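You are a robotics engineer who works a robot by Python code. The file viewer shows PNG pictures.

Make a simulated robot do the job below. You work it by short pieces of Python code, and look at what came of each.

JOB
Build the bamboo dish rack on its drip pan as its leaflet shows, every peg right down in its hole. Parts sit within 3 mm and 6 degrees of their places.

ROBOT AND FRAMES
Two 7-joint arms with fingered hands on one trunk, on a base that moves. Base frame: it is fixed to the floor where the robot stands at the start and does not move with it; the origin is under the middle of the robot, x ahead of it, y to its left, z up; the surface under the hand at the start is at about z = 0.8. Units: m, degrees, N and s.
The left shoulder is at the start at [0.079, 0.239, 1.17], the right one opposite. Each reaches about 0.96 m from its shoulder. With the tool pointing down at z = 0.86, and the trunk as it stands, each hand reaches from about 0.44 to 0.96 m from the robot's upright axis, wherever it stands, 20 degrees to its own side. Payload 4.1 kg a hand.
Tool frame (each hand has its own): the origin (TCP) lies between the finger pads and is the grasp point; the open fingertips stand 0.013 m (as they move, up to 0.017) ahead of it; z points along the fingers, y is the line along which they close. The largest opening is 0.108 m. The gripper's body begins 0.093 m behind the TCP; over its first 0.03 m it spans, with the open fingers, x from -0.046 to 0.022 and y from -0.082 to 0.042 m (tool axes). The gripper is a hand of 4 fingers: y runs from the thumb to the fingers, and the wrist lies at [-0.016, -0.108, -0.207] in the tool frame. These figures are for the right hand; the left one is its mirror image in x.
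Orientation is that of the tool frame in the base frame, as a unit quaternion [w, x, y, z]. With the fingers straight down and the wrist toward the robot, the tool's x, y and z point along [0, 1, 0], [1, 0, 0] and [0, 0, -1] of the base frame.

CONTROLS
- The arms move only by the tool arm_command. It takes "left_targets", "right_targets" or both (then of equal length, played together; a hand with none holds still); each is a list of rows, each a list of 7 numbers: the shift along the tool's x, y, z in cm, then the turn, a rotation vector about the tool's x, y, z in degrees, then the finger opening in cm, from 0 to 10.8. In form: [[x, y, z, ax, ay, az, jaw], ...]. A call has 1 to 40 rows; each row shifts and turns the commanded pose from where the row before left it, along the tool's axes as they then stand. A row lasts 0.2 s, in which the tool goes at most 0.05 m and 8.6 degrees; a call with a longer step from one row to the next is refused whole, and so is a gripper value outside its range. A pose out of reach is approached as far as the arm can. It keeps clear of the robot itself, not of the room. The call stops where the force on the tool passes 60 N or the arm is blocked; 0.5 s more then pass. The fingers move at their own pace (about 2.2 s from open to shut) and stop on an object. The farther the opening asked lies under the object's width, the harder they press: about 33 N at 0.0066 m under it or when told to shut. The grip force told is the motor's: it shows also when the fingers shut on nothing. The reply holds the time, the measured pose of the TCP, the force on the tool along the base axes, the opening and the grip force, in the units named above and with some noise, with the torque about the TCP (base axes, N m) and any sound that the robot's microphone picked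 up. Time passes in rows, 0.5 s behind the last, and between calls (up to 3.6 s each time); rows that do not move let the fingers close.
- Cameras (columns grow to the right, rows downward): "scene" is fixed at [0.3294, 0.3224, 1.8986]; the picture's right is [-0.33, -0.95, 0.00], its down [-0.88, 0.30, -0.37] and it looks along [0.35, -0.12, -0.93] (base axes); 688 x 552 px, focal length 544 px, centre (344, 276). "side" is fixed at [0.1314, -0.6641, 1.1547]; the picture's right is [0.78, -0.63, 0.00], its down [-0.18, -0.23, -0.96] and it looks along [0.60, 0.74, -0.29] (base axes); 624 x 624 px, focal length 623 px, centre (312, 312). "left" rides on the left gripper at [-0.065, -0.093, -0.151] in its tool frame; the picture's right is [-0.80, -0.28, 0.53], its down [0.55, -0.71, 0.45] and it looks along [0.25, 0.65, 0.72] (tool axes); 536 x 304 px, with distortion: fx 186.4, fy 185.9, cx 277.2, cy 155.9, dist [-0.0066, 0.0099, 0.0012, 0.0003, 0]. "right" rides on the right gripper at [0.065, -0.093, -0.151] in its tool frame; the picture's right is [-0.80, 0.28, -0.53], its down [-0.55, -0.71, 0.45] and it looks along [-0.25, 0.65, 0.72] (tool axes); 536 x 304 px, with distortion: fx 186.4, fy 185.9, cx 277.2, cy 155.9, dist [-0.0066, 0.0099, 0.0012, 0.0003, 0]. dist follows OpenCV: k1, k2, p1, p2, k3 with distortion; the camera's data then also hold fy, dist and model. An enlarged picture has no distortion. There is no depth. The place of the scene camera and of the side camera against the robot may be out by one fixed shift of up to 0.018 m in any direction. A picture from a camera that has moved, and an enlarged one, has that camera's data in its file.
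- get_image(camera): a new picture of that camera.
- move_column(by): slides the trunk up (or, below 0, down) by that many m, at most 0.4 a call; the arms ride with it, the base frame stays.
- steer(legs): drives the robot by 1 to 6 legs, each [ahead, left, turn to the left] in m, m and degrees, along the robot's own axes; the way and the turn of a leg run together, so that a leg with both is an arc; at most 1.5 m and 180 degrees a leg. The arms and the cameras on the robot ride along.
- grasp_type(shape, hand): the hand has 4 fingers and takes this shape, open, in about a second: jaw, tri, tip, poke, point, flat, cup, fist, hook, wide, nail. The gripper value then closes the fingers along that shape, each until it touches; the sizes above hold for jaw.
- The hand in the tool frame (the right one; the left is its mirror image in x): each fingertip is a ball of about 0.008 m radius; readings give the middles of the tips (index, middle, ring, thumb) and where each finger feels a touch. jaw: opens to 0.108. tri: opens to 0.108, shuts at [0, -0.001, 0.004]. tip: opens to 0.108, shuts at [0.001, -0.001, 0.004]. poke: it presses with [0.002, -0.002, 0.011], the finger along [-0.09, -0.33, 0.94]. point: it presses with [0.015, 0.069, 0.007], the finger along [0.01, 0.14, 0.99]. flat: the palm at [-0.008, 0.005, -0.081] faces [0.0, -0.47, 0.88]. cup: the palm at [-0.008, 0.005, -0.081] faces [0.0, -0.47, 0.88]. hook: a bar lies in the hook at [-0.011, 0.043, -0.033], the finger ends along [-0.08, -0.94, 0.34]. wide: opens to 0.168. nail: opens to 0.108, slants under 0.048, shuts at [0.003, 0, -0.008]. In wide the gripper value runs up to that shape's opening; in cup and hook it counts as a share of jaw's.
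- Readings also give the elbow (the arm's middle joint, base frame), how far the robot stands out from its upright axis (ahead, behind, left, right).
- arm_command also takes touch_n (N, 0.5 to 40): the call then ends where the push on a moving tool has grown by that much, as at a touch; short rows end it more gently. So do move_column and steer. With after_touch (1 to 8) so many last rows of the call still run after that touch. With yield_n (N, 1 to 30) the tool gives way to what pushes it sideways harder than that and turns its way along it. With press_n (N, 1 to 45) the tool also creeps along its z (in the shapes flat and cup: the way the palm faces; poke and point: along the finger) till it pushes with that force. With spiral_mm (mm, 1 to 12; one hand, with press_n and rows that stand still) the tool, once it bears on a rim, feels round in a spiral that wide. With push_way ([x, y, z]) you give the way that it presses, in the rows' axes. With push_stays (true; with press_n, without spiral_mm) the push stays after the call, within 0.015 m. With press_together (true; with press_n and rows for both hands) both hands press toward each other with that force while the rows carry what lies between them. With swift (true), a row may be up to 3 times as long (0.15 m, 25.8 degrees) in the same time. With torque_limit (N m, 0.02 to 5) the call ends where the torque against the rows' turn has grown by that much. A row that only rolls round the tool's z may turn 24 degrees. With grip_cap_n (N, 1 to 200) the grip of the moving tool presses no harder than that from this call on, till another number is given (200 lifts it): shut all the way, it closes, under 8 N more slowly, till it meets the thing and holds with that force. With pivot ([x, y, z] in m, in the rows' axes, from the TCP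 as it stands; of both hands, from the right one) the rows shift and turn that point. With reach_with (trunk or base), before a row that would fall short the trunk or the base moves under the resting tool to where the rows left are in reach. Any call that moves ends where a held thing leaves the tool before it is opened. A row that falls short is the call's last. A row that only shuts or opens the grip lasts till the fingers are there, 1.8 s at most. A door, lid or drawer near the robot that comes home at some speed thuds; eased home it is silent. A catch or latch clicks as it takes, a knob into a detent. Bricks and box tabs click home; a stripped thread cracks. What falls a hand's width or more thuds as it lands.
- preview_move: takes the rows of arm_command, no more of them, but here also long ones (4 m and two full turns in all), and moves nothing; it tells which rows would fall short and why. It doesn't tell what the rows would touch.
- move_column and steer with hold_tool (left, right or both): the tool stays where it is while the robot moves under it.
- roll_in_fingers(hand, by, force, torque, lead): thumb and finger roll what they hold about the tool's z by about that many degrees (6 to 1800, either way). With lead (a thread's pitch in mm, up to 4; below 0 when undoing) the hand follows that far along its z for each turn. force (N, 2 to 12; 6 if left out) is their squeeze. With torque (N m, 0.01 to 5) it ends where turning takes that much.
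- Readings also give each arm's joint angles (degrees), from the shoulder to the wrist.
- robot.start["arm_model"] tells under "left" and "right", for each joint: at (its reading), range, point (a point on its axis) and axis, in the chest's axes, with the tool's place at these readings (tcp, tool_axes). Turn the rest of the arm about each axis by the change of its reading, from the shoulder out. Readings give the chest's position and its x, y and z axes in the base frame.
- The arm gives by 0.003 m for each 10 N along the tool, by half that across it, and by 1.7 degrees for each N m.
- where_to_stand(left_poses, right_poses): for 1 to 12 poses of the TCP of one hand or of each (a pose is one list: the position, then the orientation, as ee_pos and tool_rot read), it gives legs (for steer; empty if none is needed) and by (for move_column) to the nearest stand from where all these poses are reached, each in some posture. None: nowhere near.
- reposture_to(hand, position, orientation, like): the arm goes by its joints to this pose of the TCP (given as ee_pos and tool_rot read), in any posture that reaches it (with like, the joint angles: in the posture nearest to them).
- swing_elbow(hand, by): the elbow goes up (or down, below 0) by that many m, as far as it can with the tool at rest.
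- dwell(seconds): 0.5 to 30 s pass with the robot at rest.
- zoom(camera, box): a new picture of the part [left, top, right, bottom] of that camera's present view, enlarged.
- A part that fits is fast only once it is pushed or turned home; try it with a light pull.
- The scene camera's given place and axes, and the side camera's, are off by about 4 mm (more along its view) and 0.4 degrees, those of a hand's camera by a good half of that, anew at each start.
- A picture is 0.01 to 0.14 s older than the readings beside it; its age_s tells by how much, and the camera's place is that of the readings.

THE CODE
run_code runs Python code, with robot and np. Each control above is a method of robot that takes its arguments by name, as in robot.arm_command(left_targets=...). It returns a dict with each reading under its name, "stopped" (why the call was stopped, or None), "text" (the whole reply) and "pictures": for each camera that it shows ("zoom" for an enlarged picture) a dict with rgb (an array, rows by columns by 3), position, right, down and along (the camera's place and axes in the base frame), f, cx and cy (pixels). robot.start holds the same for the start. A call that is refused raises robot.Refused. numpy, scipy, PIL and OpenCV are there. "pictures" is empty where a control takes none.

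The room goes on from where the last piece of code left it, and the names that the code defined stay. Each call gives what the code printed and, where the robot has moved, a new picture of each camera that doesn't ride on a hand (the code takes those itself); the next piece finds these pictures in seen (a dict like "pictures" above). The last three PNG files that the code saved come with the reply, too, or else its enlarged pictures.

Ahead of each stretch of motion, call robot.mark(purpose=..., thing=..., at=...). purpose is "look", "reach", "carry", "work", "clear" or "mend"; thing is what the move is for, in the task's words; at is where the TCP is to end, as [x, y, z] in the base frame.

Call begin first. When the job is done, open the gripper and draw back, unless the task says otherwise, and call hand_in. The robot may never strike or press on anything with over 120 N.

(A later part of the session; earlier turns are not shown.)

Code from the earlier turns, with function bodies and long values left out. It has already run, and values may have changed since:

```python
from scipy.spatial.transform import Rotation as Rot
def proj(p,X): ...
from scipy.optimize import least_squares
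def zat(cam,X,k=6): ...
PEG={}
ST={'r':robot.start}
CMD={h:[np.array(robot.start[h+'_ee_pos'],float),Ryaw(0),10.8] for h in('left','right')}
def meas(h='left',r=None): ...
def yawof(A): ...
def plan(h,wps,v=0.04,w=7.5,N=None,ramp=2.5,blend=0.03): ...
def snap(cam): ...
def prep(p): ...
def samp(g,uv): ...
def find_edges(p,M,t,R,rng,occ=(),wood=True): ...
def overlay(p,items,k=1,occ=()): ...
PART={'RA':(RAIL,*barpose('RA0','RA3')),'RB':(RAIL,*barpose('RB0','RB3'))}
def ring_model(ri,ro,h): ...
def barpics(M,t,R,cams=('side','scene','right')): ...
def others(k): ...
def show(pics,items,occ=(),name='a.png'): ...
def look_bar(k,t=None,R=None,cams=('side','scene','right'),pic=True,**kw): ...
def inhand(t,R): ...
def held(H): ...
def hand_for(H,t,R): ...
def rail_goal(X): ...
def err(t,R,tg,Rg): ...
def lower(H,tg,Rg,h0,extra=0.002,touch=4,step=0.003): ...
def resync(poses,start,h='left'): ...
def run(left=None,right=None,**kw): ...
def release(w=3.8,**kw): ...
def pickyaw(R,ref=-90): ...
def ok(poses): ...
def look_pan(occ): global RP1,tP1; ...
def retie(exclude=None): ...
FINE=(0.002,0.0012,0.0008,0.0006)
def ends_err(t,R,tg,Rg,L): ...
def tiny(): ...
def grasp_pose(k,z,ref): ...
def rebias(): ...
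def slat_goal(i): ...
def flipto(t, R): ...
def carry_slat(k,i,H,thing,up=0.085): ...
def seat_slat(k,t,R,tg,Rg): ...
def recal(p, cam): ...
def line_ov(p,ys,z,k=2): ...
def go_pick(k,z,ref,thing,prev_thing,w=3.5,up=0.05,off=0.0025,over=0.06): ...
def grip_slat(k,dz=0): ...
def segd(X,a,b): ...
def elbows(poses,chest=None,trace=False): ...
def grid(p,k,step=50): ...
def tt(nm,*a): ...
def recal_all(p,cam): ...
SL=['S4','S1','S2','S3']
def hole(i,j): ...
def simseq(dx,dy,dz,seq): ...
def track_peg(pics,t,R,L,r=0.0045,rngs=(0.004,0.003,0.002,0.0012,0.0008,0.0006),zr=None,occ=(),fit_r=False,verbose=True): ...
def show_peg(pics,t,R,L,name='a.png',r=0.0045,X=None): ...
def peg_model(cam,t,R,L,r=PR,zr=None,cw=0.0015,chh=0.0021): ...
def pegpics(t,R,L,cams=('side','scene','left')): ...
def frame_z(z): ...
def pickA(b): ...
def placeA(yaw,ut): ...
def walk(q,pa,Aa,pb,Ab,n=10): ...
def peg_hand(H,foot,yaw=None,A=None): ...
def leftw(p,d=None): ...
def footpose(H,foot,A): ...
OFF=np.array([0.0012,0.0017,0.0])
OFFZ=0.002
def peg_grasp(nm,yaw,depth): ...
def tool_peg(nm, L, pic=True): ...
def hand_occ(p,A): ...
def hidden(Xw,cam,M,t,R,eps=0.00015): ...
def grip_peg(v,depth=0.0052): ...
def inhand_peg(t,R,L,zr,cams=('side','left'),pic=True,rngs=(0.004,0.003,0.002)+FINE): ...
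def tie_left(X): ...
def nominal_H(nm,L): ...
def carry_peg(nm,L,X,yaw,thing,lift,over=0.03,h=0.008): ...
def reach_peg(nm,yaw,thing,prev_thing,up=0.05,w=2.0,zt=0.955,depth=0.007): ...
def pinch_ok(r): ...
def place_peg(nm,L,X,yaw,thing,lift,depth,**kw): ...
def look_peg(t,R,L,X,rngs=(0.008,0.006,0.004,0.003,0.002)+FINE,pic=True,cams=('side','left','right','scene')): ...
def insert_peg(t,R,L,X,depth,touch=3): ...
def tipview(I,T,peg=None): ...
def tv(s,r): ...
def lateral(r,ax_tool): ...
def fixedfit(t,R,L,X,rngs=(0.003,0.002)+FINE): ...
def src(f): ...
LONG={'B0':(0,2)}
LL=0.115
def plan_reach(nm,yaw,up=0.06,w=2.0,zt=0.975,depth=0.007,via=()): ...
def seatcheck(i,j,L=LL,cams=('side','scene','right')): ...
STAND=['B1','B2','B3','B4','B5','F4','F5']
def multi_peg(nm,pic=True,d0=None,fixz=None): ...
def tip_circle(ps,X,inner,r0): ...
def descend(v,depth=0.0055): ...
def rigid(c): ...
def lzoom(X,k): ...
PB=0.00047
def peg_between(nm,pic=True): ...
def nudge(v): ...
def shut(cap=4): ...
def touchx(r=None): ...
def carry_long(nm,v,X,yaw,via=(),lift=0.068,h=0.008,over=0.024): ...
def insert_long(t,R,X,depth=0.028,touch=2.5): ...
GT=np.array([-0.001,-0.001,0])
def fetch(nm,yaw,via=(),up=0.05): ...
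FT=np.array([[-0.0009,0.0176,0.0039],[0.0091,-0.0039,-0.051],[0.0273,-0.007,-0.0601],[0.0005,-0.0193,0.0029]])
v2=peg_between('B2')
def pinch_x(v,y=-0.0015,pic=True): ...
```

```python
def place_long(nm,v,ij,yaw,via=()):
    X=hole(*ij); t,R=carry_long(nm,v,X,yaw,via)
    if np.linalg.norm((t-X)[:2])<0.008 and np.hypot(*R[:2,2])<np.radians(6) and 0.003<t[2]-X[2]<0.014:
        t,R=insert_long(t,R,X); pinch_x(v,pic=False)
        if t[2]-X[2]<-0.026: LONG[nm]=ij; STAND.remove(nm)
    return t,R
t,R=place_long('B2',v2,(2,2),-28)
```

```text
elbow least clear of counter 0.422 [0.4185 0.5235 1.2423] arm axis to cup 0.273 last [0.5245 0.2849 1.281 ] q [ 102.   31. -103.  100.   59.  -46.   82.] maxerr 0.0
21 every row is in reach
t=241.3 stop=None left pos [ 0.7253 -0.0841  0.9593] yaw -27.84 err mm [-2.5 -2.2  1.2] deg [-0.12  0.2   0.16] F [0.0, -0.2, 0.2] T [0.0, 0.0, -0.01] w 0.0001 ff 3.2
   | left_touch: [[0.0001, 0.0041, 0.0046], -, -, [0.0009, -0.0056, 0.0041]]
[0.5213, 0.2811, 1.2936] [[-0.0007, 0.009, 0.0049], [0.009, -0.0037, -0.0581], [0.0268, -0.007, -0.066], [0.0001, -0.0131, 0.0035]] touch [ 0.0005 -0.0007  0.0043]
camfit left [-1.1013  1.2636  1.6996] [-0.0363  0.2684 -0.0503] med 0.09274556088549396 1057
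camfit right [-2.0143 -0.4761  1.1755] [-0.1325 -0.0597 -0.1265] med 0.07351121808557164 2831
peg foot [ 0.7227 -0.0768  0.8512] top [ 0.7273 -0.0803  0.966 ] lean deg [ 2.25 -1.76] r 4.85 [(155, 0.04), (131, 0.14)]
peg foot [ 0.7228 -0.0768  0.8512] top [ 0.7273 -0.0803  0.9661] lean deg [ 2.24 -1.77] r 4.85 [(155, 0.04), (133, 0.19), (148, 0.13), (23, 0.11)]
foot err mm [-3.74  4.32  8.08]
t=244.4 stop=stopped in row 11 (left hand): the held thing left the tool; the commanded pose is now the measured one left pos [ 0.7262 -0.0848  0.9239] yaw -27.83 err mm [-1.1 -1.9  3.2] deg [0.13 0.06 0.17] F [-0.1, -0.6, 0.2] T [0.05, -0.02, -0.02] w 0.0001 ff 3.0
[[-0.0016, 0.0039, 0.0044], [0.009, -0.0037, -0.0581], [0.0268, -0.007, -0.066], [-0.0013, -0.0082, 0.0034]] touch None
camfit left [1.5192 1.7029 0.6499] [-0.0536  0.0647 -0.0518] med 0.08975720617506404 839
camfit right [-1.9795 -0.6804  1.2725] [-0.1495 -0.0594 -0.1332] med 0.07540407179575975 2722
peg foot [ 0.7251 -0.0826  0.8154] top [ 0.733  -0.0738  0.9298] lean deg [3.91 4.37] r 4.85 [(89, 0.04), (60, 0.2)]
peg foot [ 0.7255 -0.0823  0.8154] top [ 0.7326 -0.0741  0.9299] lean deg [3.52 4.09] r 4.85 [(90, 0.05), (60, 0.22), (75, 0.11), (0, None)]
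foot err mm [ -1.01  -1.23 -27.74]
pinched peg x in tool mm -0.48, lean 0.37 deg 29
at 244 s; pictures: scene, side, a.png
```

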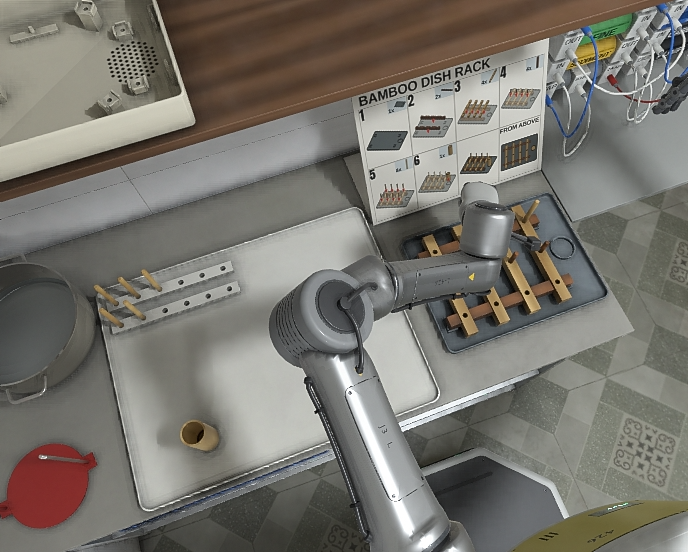

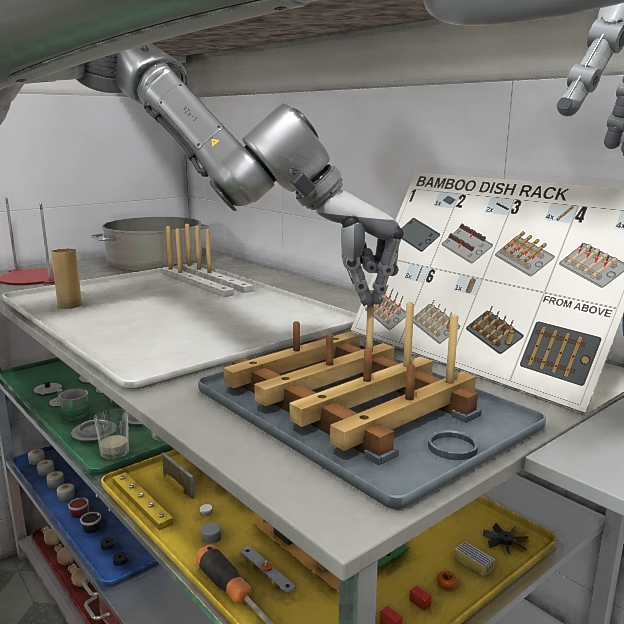

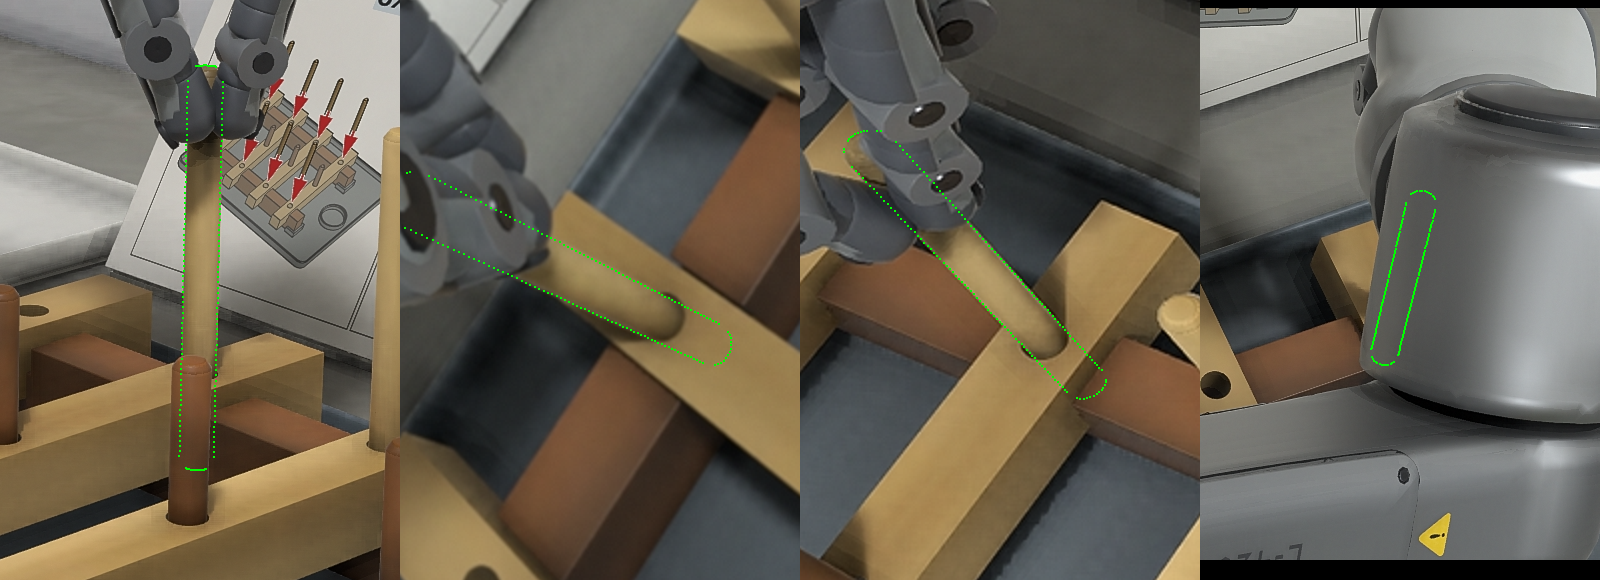

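```python
robot.mark(purpose='clear',thing='long peg',at=[float(x) for x in CMD['left'][0]+[0,0,0.05]]); r=release(2.0)
X=hole(2,2); t,R=look_peg(X-[0,0,0.028],Rot.from_rotvec([-0.02,0.02,0]).as_matrix(),LL,X,rngs=(0.005,0.004,0.003,0.002)+FINE)
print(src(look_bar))
```

```text
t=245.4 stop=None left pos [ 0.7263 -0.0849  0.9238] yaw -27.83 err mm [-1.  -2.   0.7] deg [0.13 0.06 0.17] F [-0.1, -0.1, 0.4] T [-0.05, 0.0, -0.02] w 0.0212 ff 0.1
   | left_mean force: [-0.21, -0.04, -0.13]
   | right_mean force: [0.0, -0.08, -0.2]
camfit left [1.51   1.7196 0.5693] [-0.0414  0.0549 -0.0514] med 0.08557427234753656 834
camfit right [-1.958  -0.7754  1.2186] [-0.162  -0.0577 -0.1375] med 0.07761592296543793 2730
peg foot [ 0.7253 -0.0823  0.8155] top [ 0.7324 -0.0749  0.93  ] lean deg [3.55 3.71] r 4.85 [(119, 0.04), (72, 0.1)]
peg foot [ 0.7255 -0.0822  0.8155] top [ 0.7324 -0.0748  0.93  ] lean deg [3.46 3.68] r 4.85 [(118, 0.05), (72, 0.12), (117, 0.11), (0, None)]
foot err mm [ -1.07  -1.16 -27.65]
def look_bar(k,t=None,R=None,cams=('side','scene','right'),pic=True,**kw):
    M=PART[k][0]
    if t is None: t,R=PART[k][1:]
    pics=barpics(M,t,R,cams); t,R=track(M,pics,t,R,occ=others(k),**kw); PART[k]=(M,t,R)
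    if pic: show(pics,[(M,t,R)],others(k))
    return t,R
at 245 s; pictures: scene, side, a.png
```

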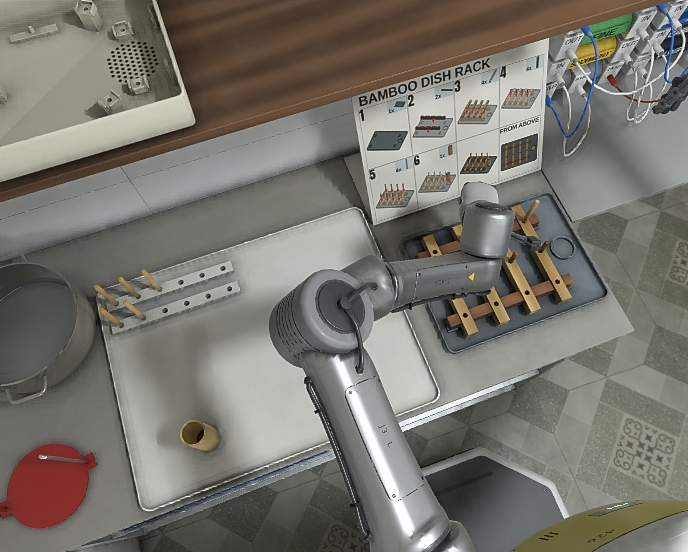

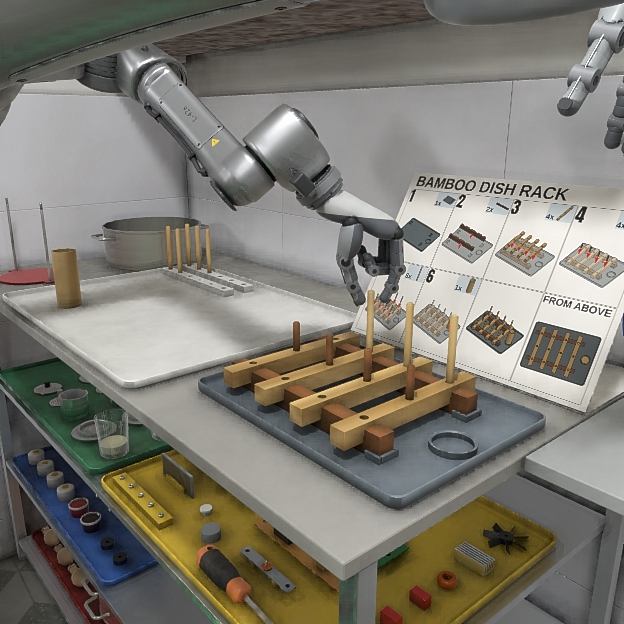

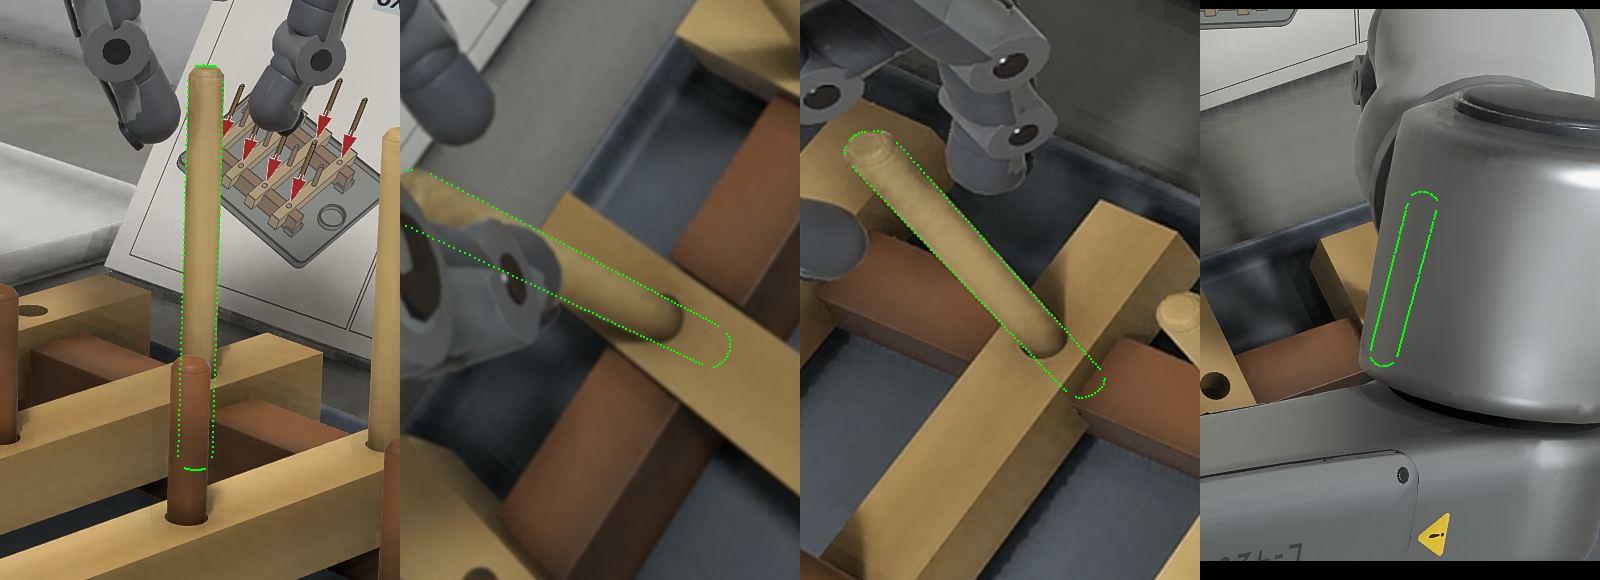

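```python
k=SL[2]; old=PART[k]; t_,R_=look_bar(k,cams=('side','right','scene'),rngs=FINE,pic=False); print('slat moved mm',np.round((t_-old[1])*1000,2),'deg',np.round(np.degrees(Rot.from_matrix(R_@old[2].T).as_rotvec()),2),'hole',np.round((hole(2,2)-X)*1000,2)); PART[k]=old
top=t+R[:,2]*LL; PEG['tmp']=top.copy()
p,A=meas(); print('top in tool by reading',A.T@(top-p-OFF-[0,0,OFFZ])*1000,'by cmd',A.T@(top-CMD['left'][0])*1000)
# hand camera, tied rigidly, with the lean known
def lean_between(t,R):
    p,A=meas(); f=FT; W=OFF+[0,0,OFFZ]; I_,T_=p+W+A@f[0],p+W+A@f[3]; ps=zat('side',(I_+T_)/2-[0,0,0.01],6)
    cI,rI,pI,eI,mI=tip_circle(ps,I_,-1,7.6); cT,rT,pT,eT,mT=tip_circle(ps,T_,1,8.3); du=((cI-proj(ps,I_)[0])/pI+(cT-proj(ps,T_)[0])/pT)/2
    ray=t-ps['position']; rt=np.array([ray[1],-ray[0],0])/np.hypot(*ray[:2])
    J=np.stack([(proj(ps,I_+d*0.001)[0]-proj(ps,I_)[0])/pI for d in(rt,np.array([0,0,1.]))],1); sh=np.linalg.solve(J,du)/1000
    ph=p+W+rt*sh[0]+[0,0,sh[1]]; ax=R[:,2]; Lp=LL-0.0095; vs=A.T@(t+ax*Lp-ph); a1=A.T@rt
    snap('left'); tl=p+A@vs-ax*Lp; pl=lzoom(tl+ax*(LL-0.02),4); occ=hand_occ(p,A); ray=tl+ax*Lp-pl['position']; r2=np.array([ray[1],-ray[0],0])/np.hypot(*ray[:2])
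    for rng in(0.004,0.003,0.002,0.001,0.0006):
        Ml=peg_model(pl['position'],tl,R,LL,zr=(LL-0.06,LL-0.004)); il,e,n,w=find_edges(pl,Ml,tl,R,rng,occ)
        s=least_squares(lambda x:((proj(pl,Ml['pts'][il]@R.T+tl+r2*x[0]/1000)-e)*n).sum(1)*w,[0],loss='cauchy',f_scale=max(0.15,rng*200)); tl=tl+r2*s.x[0]/1000
    vl=A.T@(tl+ax*Lp-p); a2=A.T@r2; a2=a2*np.sign(a2[0]); xy=np.linalg.solve(np.array([a1[:2],a2[:2]]),[a1[:2]@vs[:2],a2[:2]@vl[:2]+PB]); v=np.array([*xy,vs[2]])
    print('fit %.2f %.2f'%(mI,mT),np.round(sh*1000,2),len(il),'pinch point of peg in tool mm',np.round(vs*1000,2),np.round(v*1000,2)); overlay(pl,[(Ml,tl,R)],2).save('b.png'); return v
vp=lean_between(t,R)
```

```text
fit [ 0.6516 -0.0827  0.8211] rpy [0.21 0.01 1.26] [(198, 0.05), (157, 0.05), (156, 0.02), (156, 0.03), (124, 0.04), (57, 0.05)]
slat moved mm [0.01 0.05 0.01] deg [ 0.11  0.01 -0.01] hole [ 0.01 -0.    0.  ]
top in tool by reading [ 9.653   0.6465 -4.2628] by cmd [ 9.4811  1.0739 -6.987 ]
fit 0.06 0.04 [ 0.32 -1.35] 37 pinch point of peg in tool mm [ 9.   -0.26  3.82] [ 7.34 -0.77  3.82]
at 245 s; pictures: b.png
```

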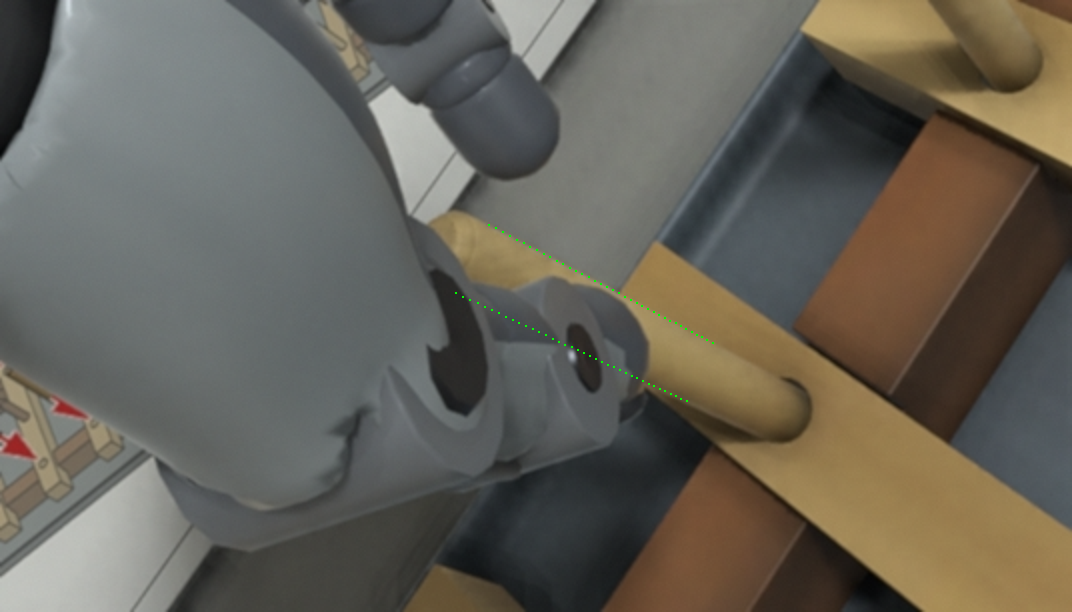

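```python
p,A,j=CMD['left']; d=A@(np.array([vp[0],vp[1],0])-GT)
robot.mark(purpose='mend',thing='long peg',at=[float(x) for x in p+d])
ps=plan('left',[(p+d,A,j)],v=0.005,ramp=1); r=run(ps); vp=lean_between(t,R)
if abs(vp[0]-GT[0])<0.0012: c=shut(3.5)
```

```text
t=246.3 stop=None left pos [ 0.7291 -0.078   0.9226] yaw -27.83 err mm [-2.3 -2.3 -0.4] deg [0.13 0.06 0.17] F [1.2, -0.2, 0.7] T [-0.01, -0.01, 0.02] w 0.0212 ff 0.1
fit 0.09 0.06 [0.93 0.28] 60 pinch point of peg in tool mm [ 1.77 -0.12  4.31] [-0.56 -0.83  4.31]
t=247.8 stop=None left pos [ 0.7295 -0.078   0.9228] yaw -27.83 err mm [-1.9 -2.3 -0.2] deg [0.13 0.06 0.17] F [0.9, -0.3, 0.6] T [0.02, -0.01, -0.02] w 0.0049 ff 3.7
   | left_mean force: [-0.02, -0.05, 0.47]
   | left_touch: [[0.0003, 0.0052, 0.0036], -, -, [-0.0004, -0.0046, 0.004]]
   | right_mean force: [0.21, -0.13, 0.05]
[[-0.001, 0.0099, 0.0048], [0.0094, -0.0033, -0.0568], [0.0267, -0.008, -0.0652], [-0.0003, -0.0118, 0.0034]] [[0.0003, 0.0052, 0.0036], None, None, [-0.0004, -0.0046, 0.004]]
mean touch mm [-0.05  0.3   3.8 ]
at 248 s; pictures: scene, side, b.png
```

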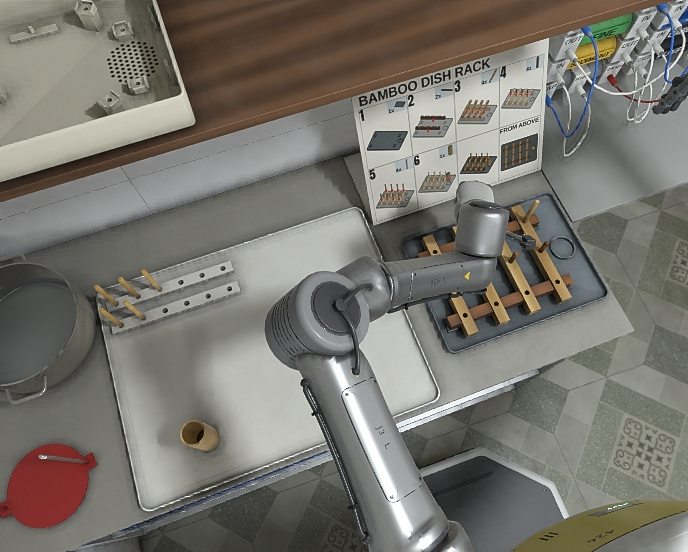

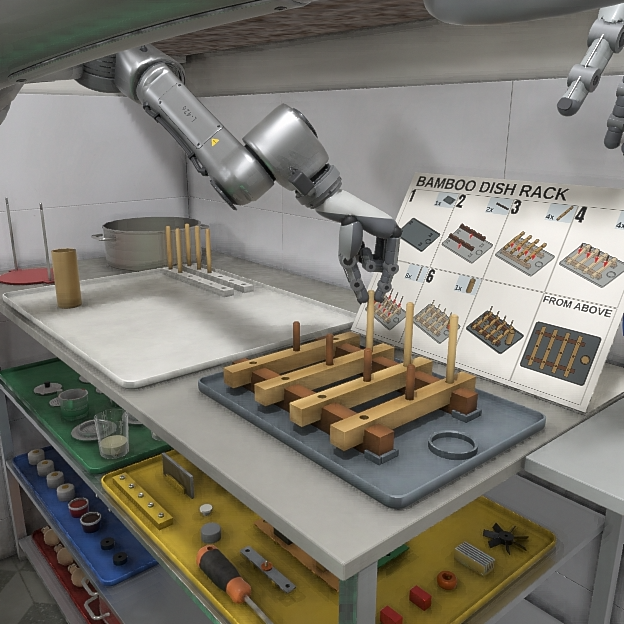

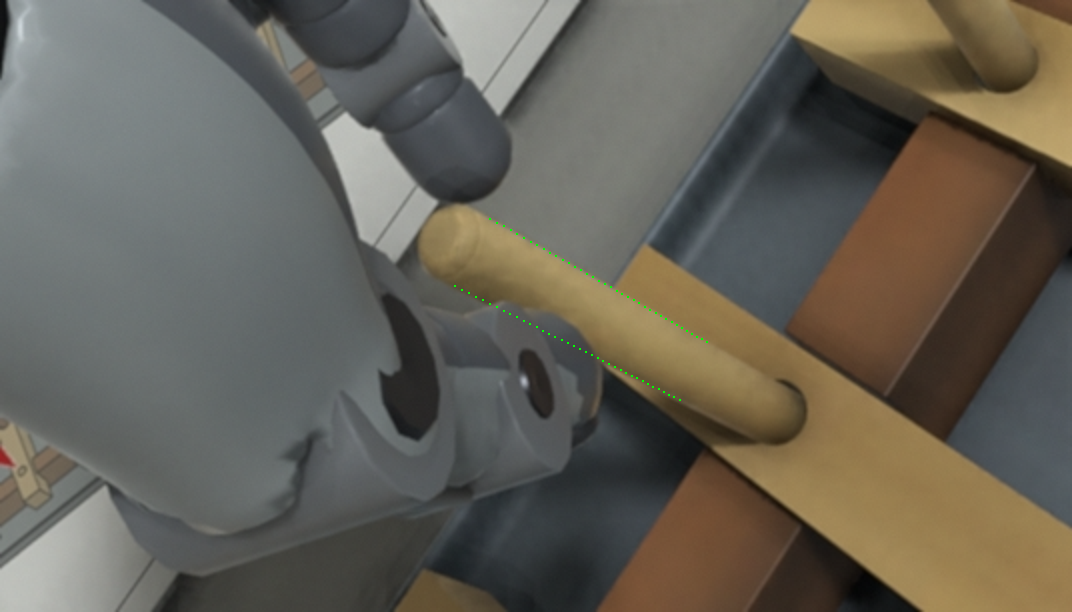

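```python
t,R=look_peg(t,R,LL,X,rngs=FINE,pic=False,cams=('side','right','left'))
H=inhand(t,R); ph,Ah=peg_hand(H,X+[-0.0004,-0.0004,-0.0285],A=CMD['left'][1])
robot.mark(purpose='mend',thing='long peg',at=[float(x) for x in ph])
r=run(plan('left',[(ph,Ah,0)],v=0.005,ramp=1)); print(touchx())
t,R=look_peg(X-[0,0,0.028],np.eye(3),LL,X,rngs=(0.004,0.003,0.002)+FINE)
```

```text
camfit left [0.038  0.4999 1.5315] [ 0.024   0.1011 -0.029 ] med 0.08339636914432091 882
camfit right [-2.0008 -0.5652  1.2787] [-0.1379 -0.0538 -0.1291] med 0.07952289955121265 2782
peg foot [ 0.7255 -0.082   0.8153] top [ 0.7324 -0.0748  0.9299] lean deg [3.44 3.56] r 4.85 [(100, 0.05), (99, 0.11)]
peg foot [ 0.7254 -0.082   0.8154] top [ 0.7323 -0.0751  0.93  ] lean deg [3.41 3.43] r 4.85 [(101, 0.06), (100, 0.13), (95, 0.13)]
foot err mm [ -1.1   -0.95 -27.69]
t=248.8 stop=None left pos [ 0.7245 -0.0836  0.9218] yaw -28.18 err mm [-1.2 -2.  -0.7] deg [-0.11  0.17  0.08] F [0.3, 0.3, 0.6] T [0.04, 0.0, 0.01] w 0.0065 ff 3.6
   | left_touch: [[0.0001, 0.0046, 0.0042], -, -, [0.0006, -0.0049, 0.0044]]
[ 0.0003 -0.0001  0.0043]
camfit left [-1.5062  1.3991  1.5913] [-0.0984  0.0928 -0.0974] med 0.134183687409239 901
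camfit right [-2.1216  0.2857  0.9764] [-0.0481 -0.0309 -0.1078] med 0.08585509006539324 2717
peg foot [ 0.7257 -0.0819  0.8151] top [ 0.727  -0.0816  0.9301] lean deg [0.67 0.12] r 4.85 [(103, 0.04), (95, 0.09)]
peg foot [ 0.7257 -0.0819  0.8151] top [ 0.727  -0.0816  0.9301] lean deg [0.66 0.13] r 4.85 [(103, 0.04), (95, 0.08), (100, 0.17), (45, 0.07)]
foot err mm [ -0.86  -0.83 -27.98]
at 249 s; pictures: scene, side, a.png
```

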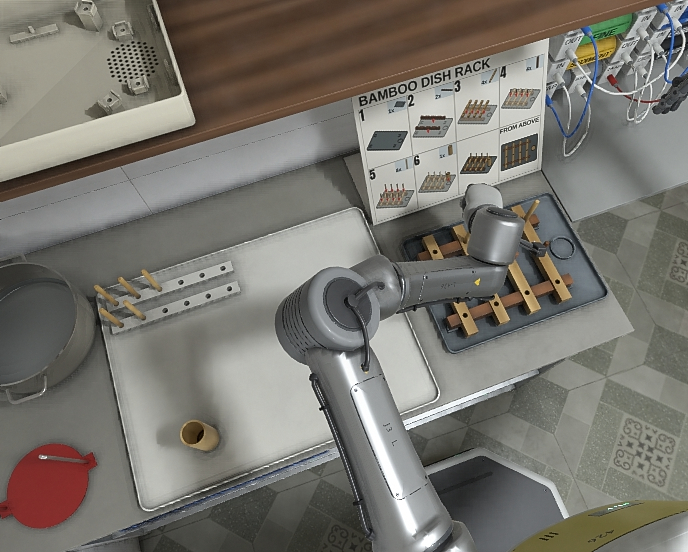

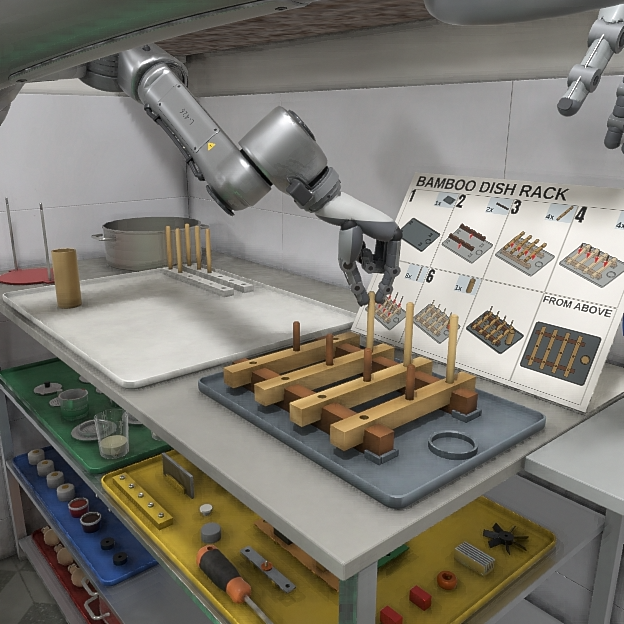

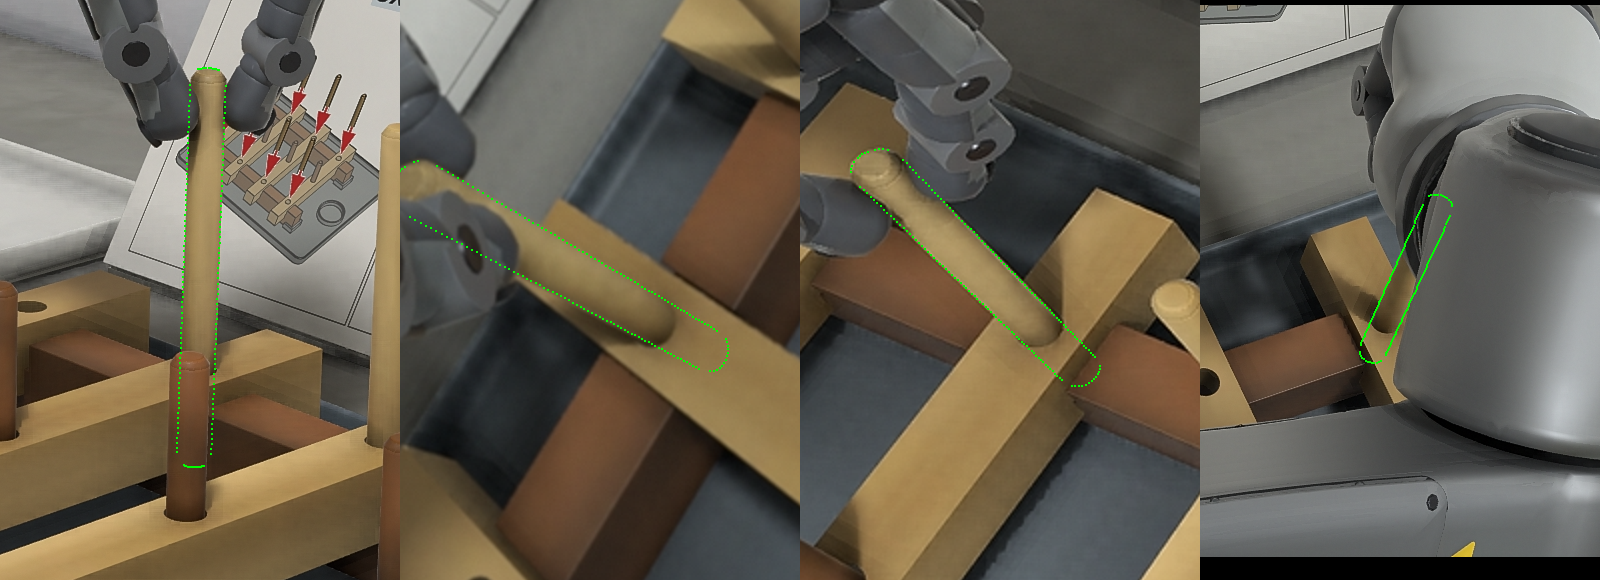

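```python
GT=np.array([-0.0014,-0.0012,0]); PRE=np.array([0.0015,-0.0012,0.0015])
v2=fetch('B3',0)
t,R=seatcheck(2,2)
```

```text
elbow least clear of counter 0.427 [0.4138 0.5258 1.2469] arm axis to cup 0.284 last [0.4138 0.5258 1.2469] q [  86.   69. -107.   66.  106.  -32.   13.] maxerr 0.0
22 every row is in reach
t=250.5 stop=None left pos [ 0.7247 -0.0834  0.9213] yaw -28.17 err mm [-1.  -1.8 -1.2] deg [-0.27  0.21  0.08] F [-0.3, 0.5, -0.3] T [0.0, 0.02, 0.03] w 0.0188 ff 0.0
   | left_mean force: [-0.05, 0.01, 0.09]
   | right_mean force: [-0.04, 0.04, 0.14]
t=255.9 stop=None left pos [0.8445 0.5598 0.9361] yaw -0.00 err mm [-1.3 -3.2 -1.7] deg [-0.24  0.24  0.  ] F [0.7, -0.6, -0.3] T [-0.01, 0.01, -0.01] w 0.0187 ff 0.1
[0.4099, 0.5274, 1.2585]
side shift [-0.69  0.67] fit 0.06 0.05 69 67 camdiff [ 1.1 -0.7 -0. ] [ 0.05  0.15 -0.21] by side/reading [ 1.1 -2.  17.6] | peg top in tool mm [-2.09 -3.8  17.59]
t=256.9 stop=None left pos [0.8408 0.5604 0.9144] yaw -0.00 err mm [-2.4 -1.9 -0.3] deg [-0.24  0.24 -0.  ] F [0.7, 0.6, -0.3] T [0.02, -0.01, -0.01] w 0.0187 ff 0.1
side shift [ 0.75 -0.14] fit 0.05 0.05 69 58 camdiff [-0.3 -0.6  0.3] [-0.06 -0.05 -0.13] by side/reading [ 1.1  0.4 -4.9] | peg top in tool mm [-1.23 -0.97 -4.89]
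camfit right [-0.2266  0.6334  1.585 ] [ 0.0189 -0.0334 -0.1223] med 0.09004743771742099 2804
peg foot [ 0.7258 -0.0819  0.8152] top [ 0.7264 -0.0818  0.9302] lean deg [0.27 0.05] r 4.85 [(119, 0.04), (120, 0.08), (121, 0.13)]
hole 2 2 foot err mm [ -0.72  -0.77 -27.91]
at 257 s; pictures: scene, side, b.png, a.png
```

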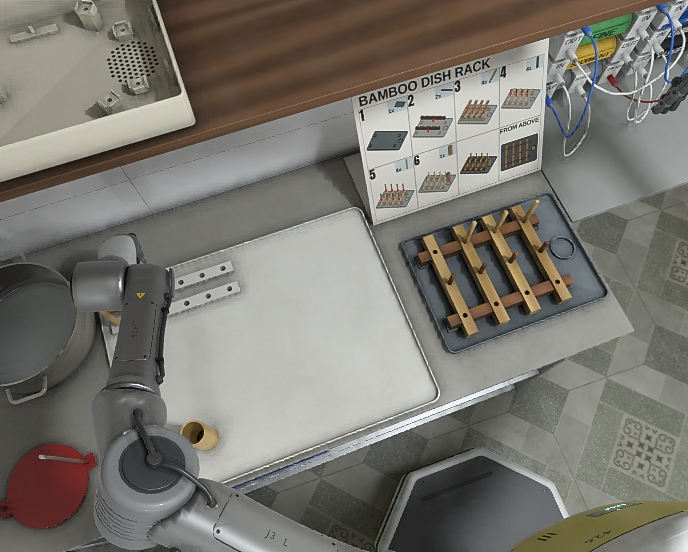

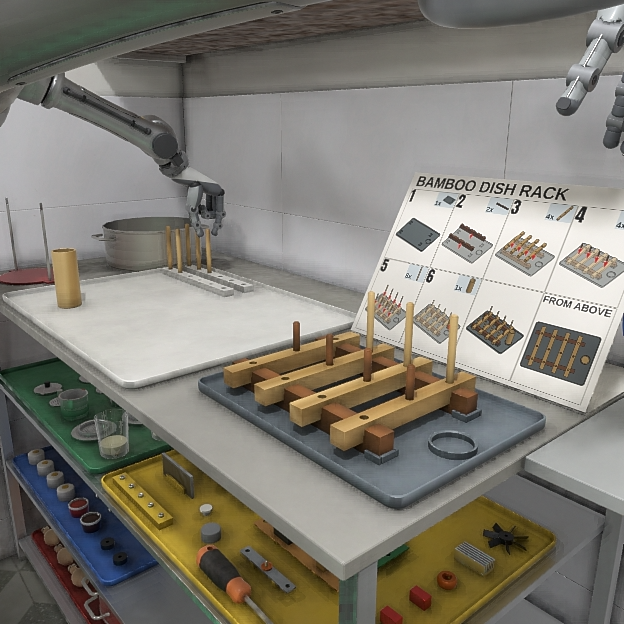

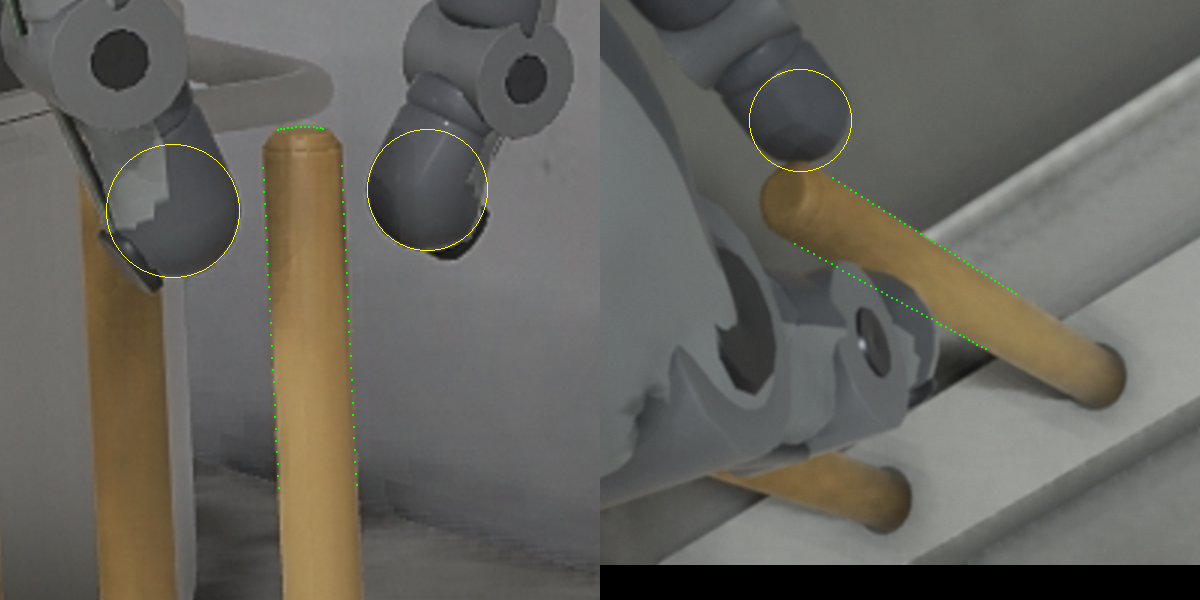

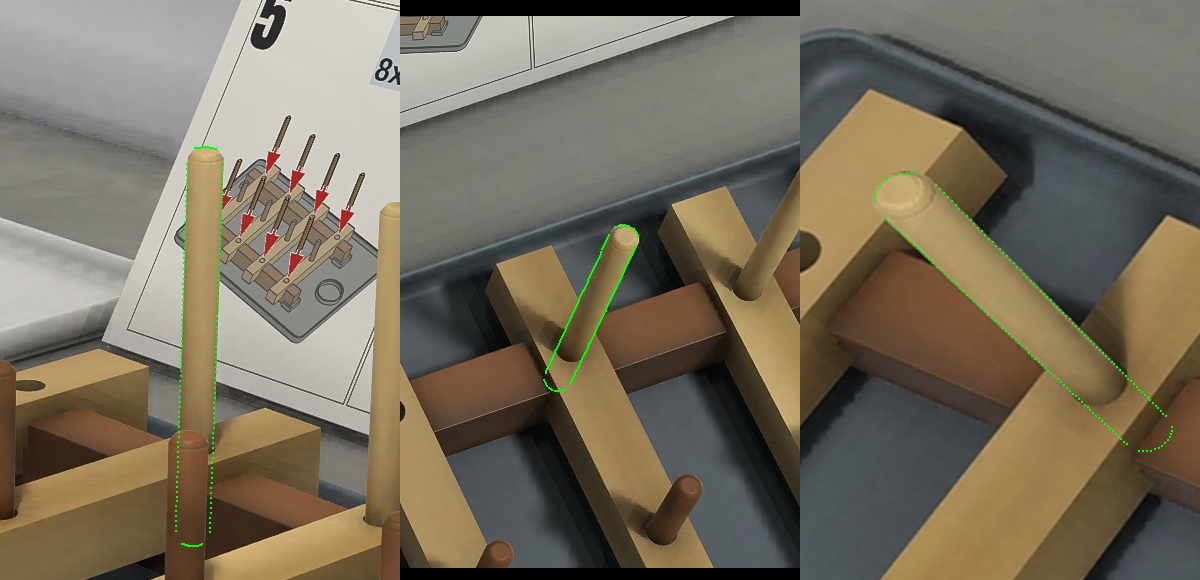

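```python
KEEP=[]
def top_fit(v,pic=True):
    p,A=meas(); I3=np.eye(3); snap('left'); t=p+A@v-[0,0,LL]; pl=lzoom(p+A@np.array([0,0,v[2]+0.008]),6); f=ST['r']['left_fingertips']; occ=hand_occ(p,A)
    for rng in(0.003,0.002,0.001,0.0006):
        M=peg_model(pl['position'],t,I3,LL,zr=(LL-0.03,LL)); i,e,n,w=find_edges(pl,M,t,I3,rng,occ); w=w*np.where(M['pts'][i][:,2]>LL-0.0025,1.5,1)
        s=least_squares(lambda x:np.concatenate([((proj(pl,M['pts'][i]+t+[x[0]/1000,x[1]/1000,0])-e)*n).sum(1)*w,x*0.05]),[0,0],loss='cauchy',f_scale=max(rng*300,0.15)); t=t+[s.x[0]/1000,s.x[1]/1000,0]
    q=A.T@(t+[0,0,LL]-p); print('top fit mm',np.round(q*1000,2),len(i),'arc',int((M['pts'][i][:,2]>LL-0.0025).sum())); KEEP.append((pl,p,A,q))
    if pic: overlay(pl,[(M,t,I3)],2).save('c.png')
    return q
q=top_fit(v2)
```

```text
top fit mm [-2.31 -1.99 -4.88] 30 arc 9
at 257 s; pictures: c.png
```

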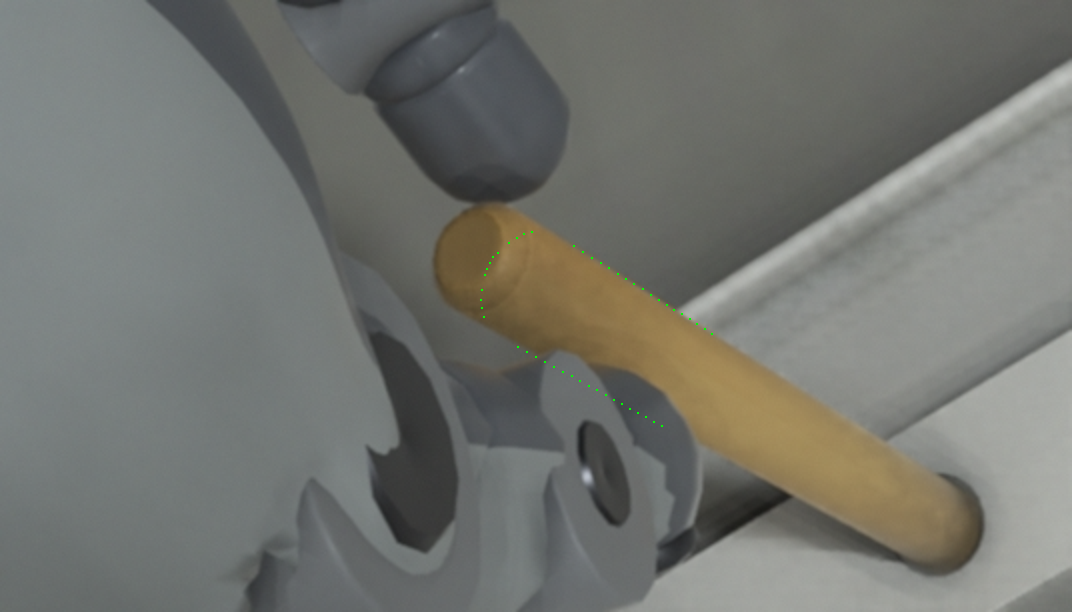

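```python
ZB=-0.0031; XB=np.array([0.00055,0,0])
def top_fit(v,pic=True):
    p,A=meas(); I3=np.eye(3); snap('left'); v0=v+[0,0,ZB]-XB; pl=lzoom(p+A@np.array([0,0,v[2]+0.008]),6); occ=hand_occ(p,A); best=None
    for a in(0,0.002,-0.002):
        t=p+A@(v0+a*np.array([0.57,0.82,0]))-[0,0,LL]
        for rng in(0.002,0.0015,0.001,0.0006):
            M=peg_model(pl['position'],t,I3,LL,zr=(LL-0.03,LL)); i,e,n,w=find_edges(pl,M,t,I3,rng,occ); arc=M['pts'][i][:,2]>LL-0.0025; w=w*np.where(arc,1.5,1)
            s=least_squares(lambda x:np.concatenate([((proj(pl,M['pts'][i]+t+[x[0]/1000,x[1]/1000,0])-e)*n).sum(1)*w,x*0.05]),[0,0],loss='cauchy',f_scale=max(rng*300,0.15)); t=t+[s.x[0]/1000,s.x[1]/1000,0]
        g=prep(pl); con=np.linalg.norm(samp(g,e[arc]+3*n[arc])-samp(g,e[arc]-3*n[arc]),axis=-1).sum() if arc.any() else 0
        if best is None or con>best[0]: best=(con,t,M,len(i),int(arc.sum()))
    con,t,M,ni,na=best; q=A.T@(t+[0,0,LL]-p)-[0,0,ZB]+XB; print('top fit mm',np.round(q*1000,2),ni,'arc',na,round(float(con))); KEEP.append((pl,p,A,q))
    if pic: overlay(pl,[(M,t,I3)],2).save('c.png')
    return q
q=top_fit(v2)
```

```text
top fit mm [ 0.23  1.15 -4.91] 40 arc 13 583
at 257 s; pictures: c.png
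```

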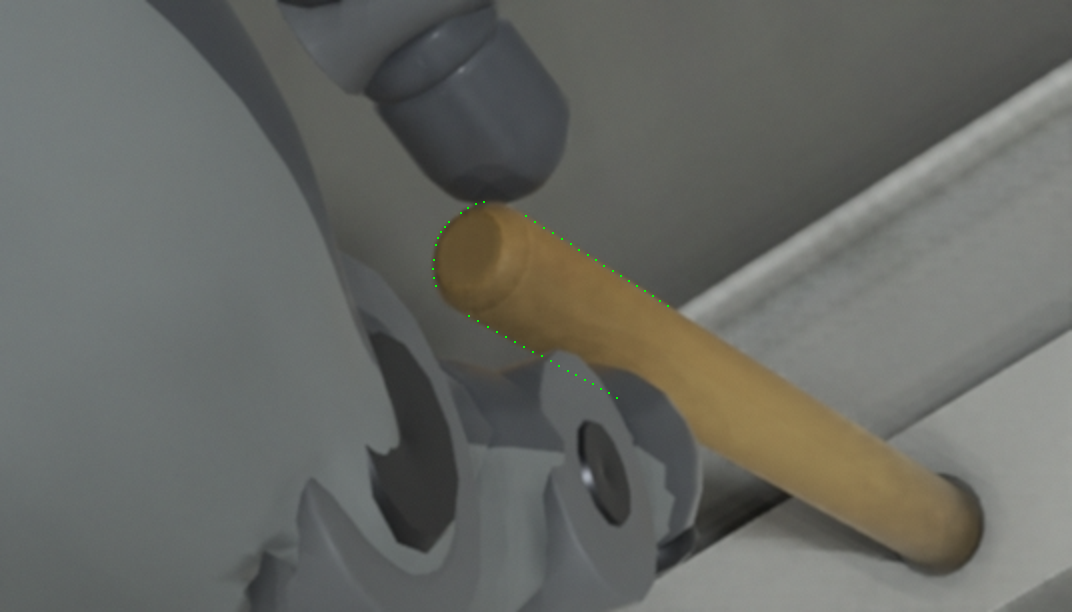

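```python
GT=np.array([-0.0012,-0.0011,0])
def measure(nm):
    v=peg_between(nm,pic=False); vs=v.copy(); return top_fit(v if abs(yawof(CMD['left'][1])+20)<22 else np.array([*VG[:2],v[2]]))
r=nudge(q); v2=peg_between('B3'); q=top_fit(np.array([*GT[:2],v2[2]]))
if abs(q[0]-GT[0])<0.0005: c=shut(3.2); pinch_x(q)
```

```text
t=257.5 stop=None left pos [0.8428 0.5602 0.9144] yaw -0.00 err mm [-2.6 -3.6 -0.3] deg [-0.24  0.24 -0.  ] F [0.4, 0.6, 0.5] T [0.0, 0.02, 0.0] w 0.0187 ff 0.0
side shift [-0.29 -0.37] fit 0.05 0.06 69 58 camdiff [ 0.8 -0.7  1. ] [ 0.02  0.01 -0.11] by side/reading [ 0.8 -0.7 -5.1] | peg top in tool mm [-2.39 -2.55 -5.13]
top fit mm [-0.87 -0.39 -5.15] 38 arc 13 575
t=258.7 stop=None left pos [0.8434 0.5616 0.9143] yaw -0.00 err mm [-2.  -2.2 -0.4] deg [-0.24  0.24 -0.  ] F [0.3, -0.2, -0.8] T [0.02, 0.0, -0.03] w 0.0064 ff 2.7
   | left_mean force: [-0.12, -0.08, 0.19]
   | left_touch: [[-0.0004, 0.0042, 0.0048], -, -, [-0.0008, -0.005, 0.0031]]
   | right_mean force: [-0.07, 0.0, -0.11]
[[-0.0011, 0.0102, 0.0051], [0.0092, -0.0041, -0.055], [0.0273, -0.0068, -0.0635], [0.0001, -0.0127, 0.0034]] [[-0.0004, 0.0042, 0.0048], None, None, [-0.0008, -0.005, 0.0031]]
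mean touch mm [-0.6  -0.4   3.95]
pinched peg x in tool mm -2.21, lean 0.33 deg 67
at 259 s; pictures: scene, side, c.png, b.png
```

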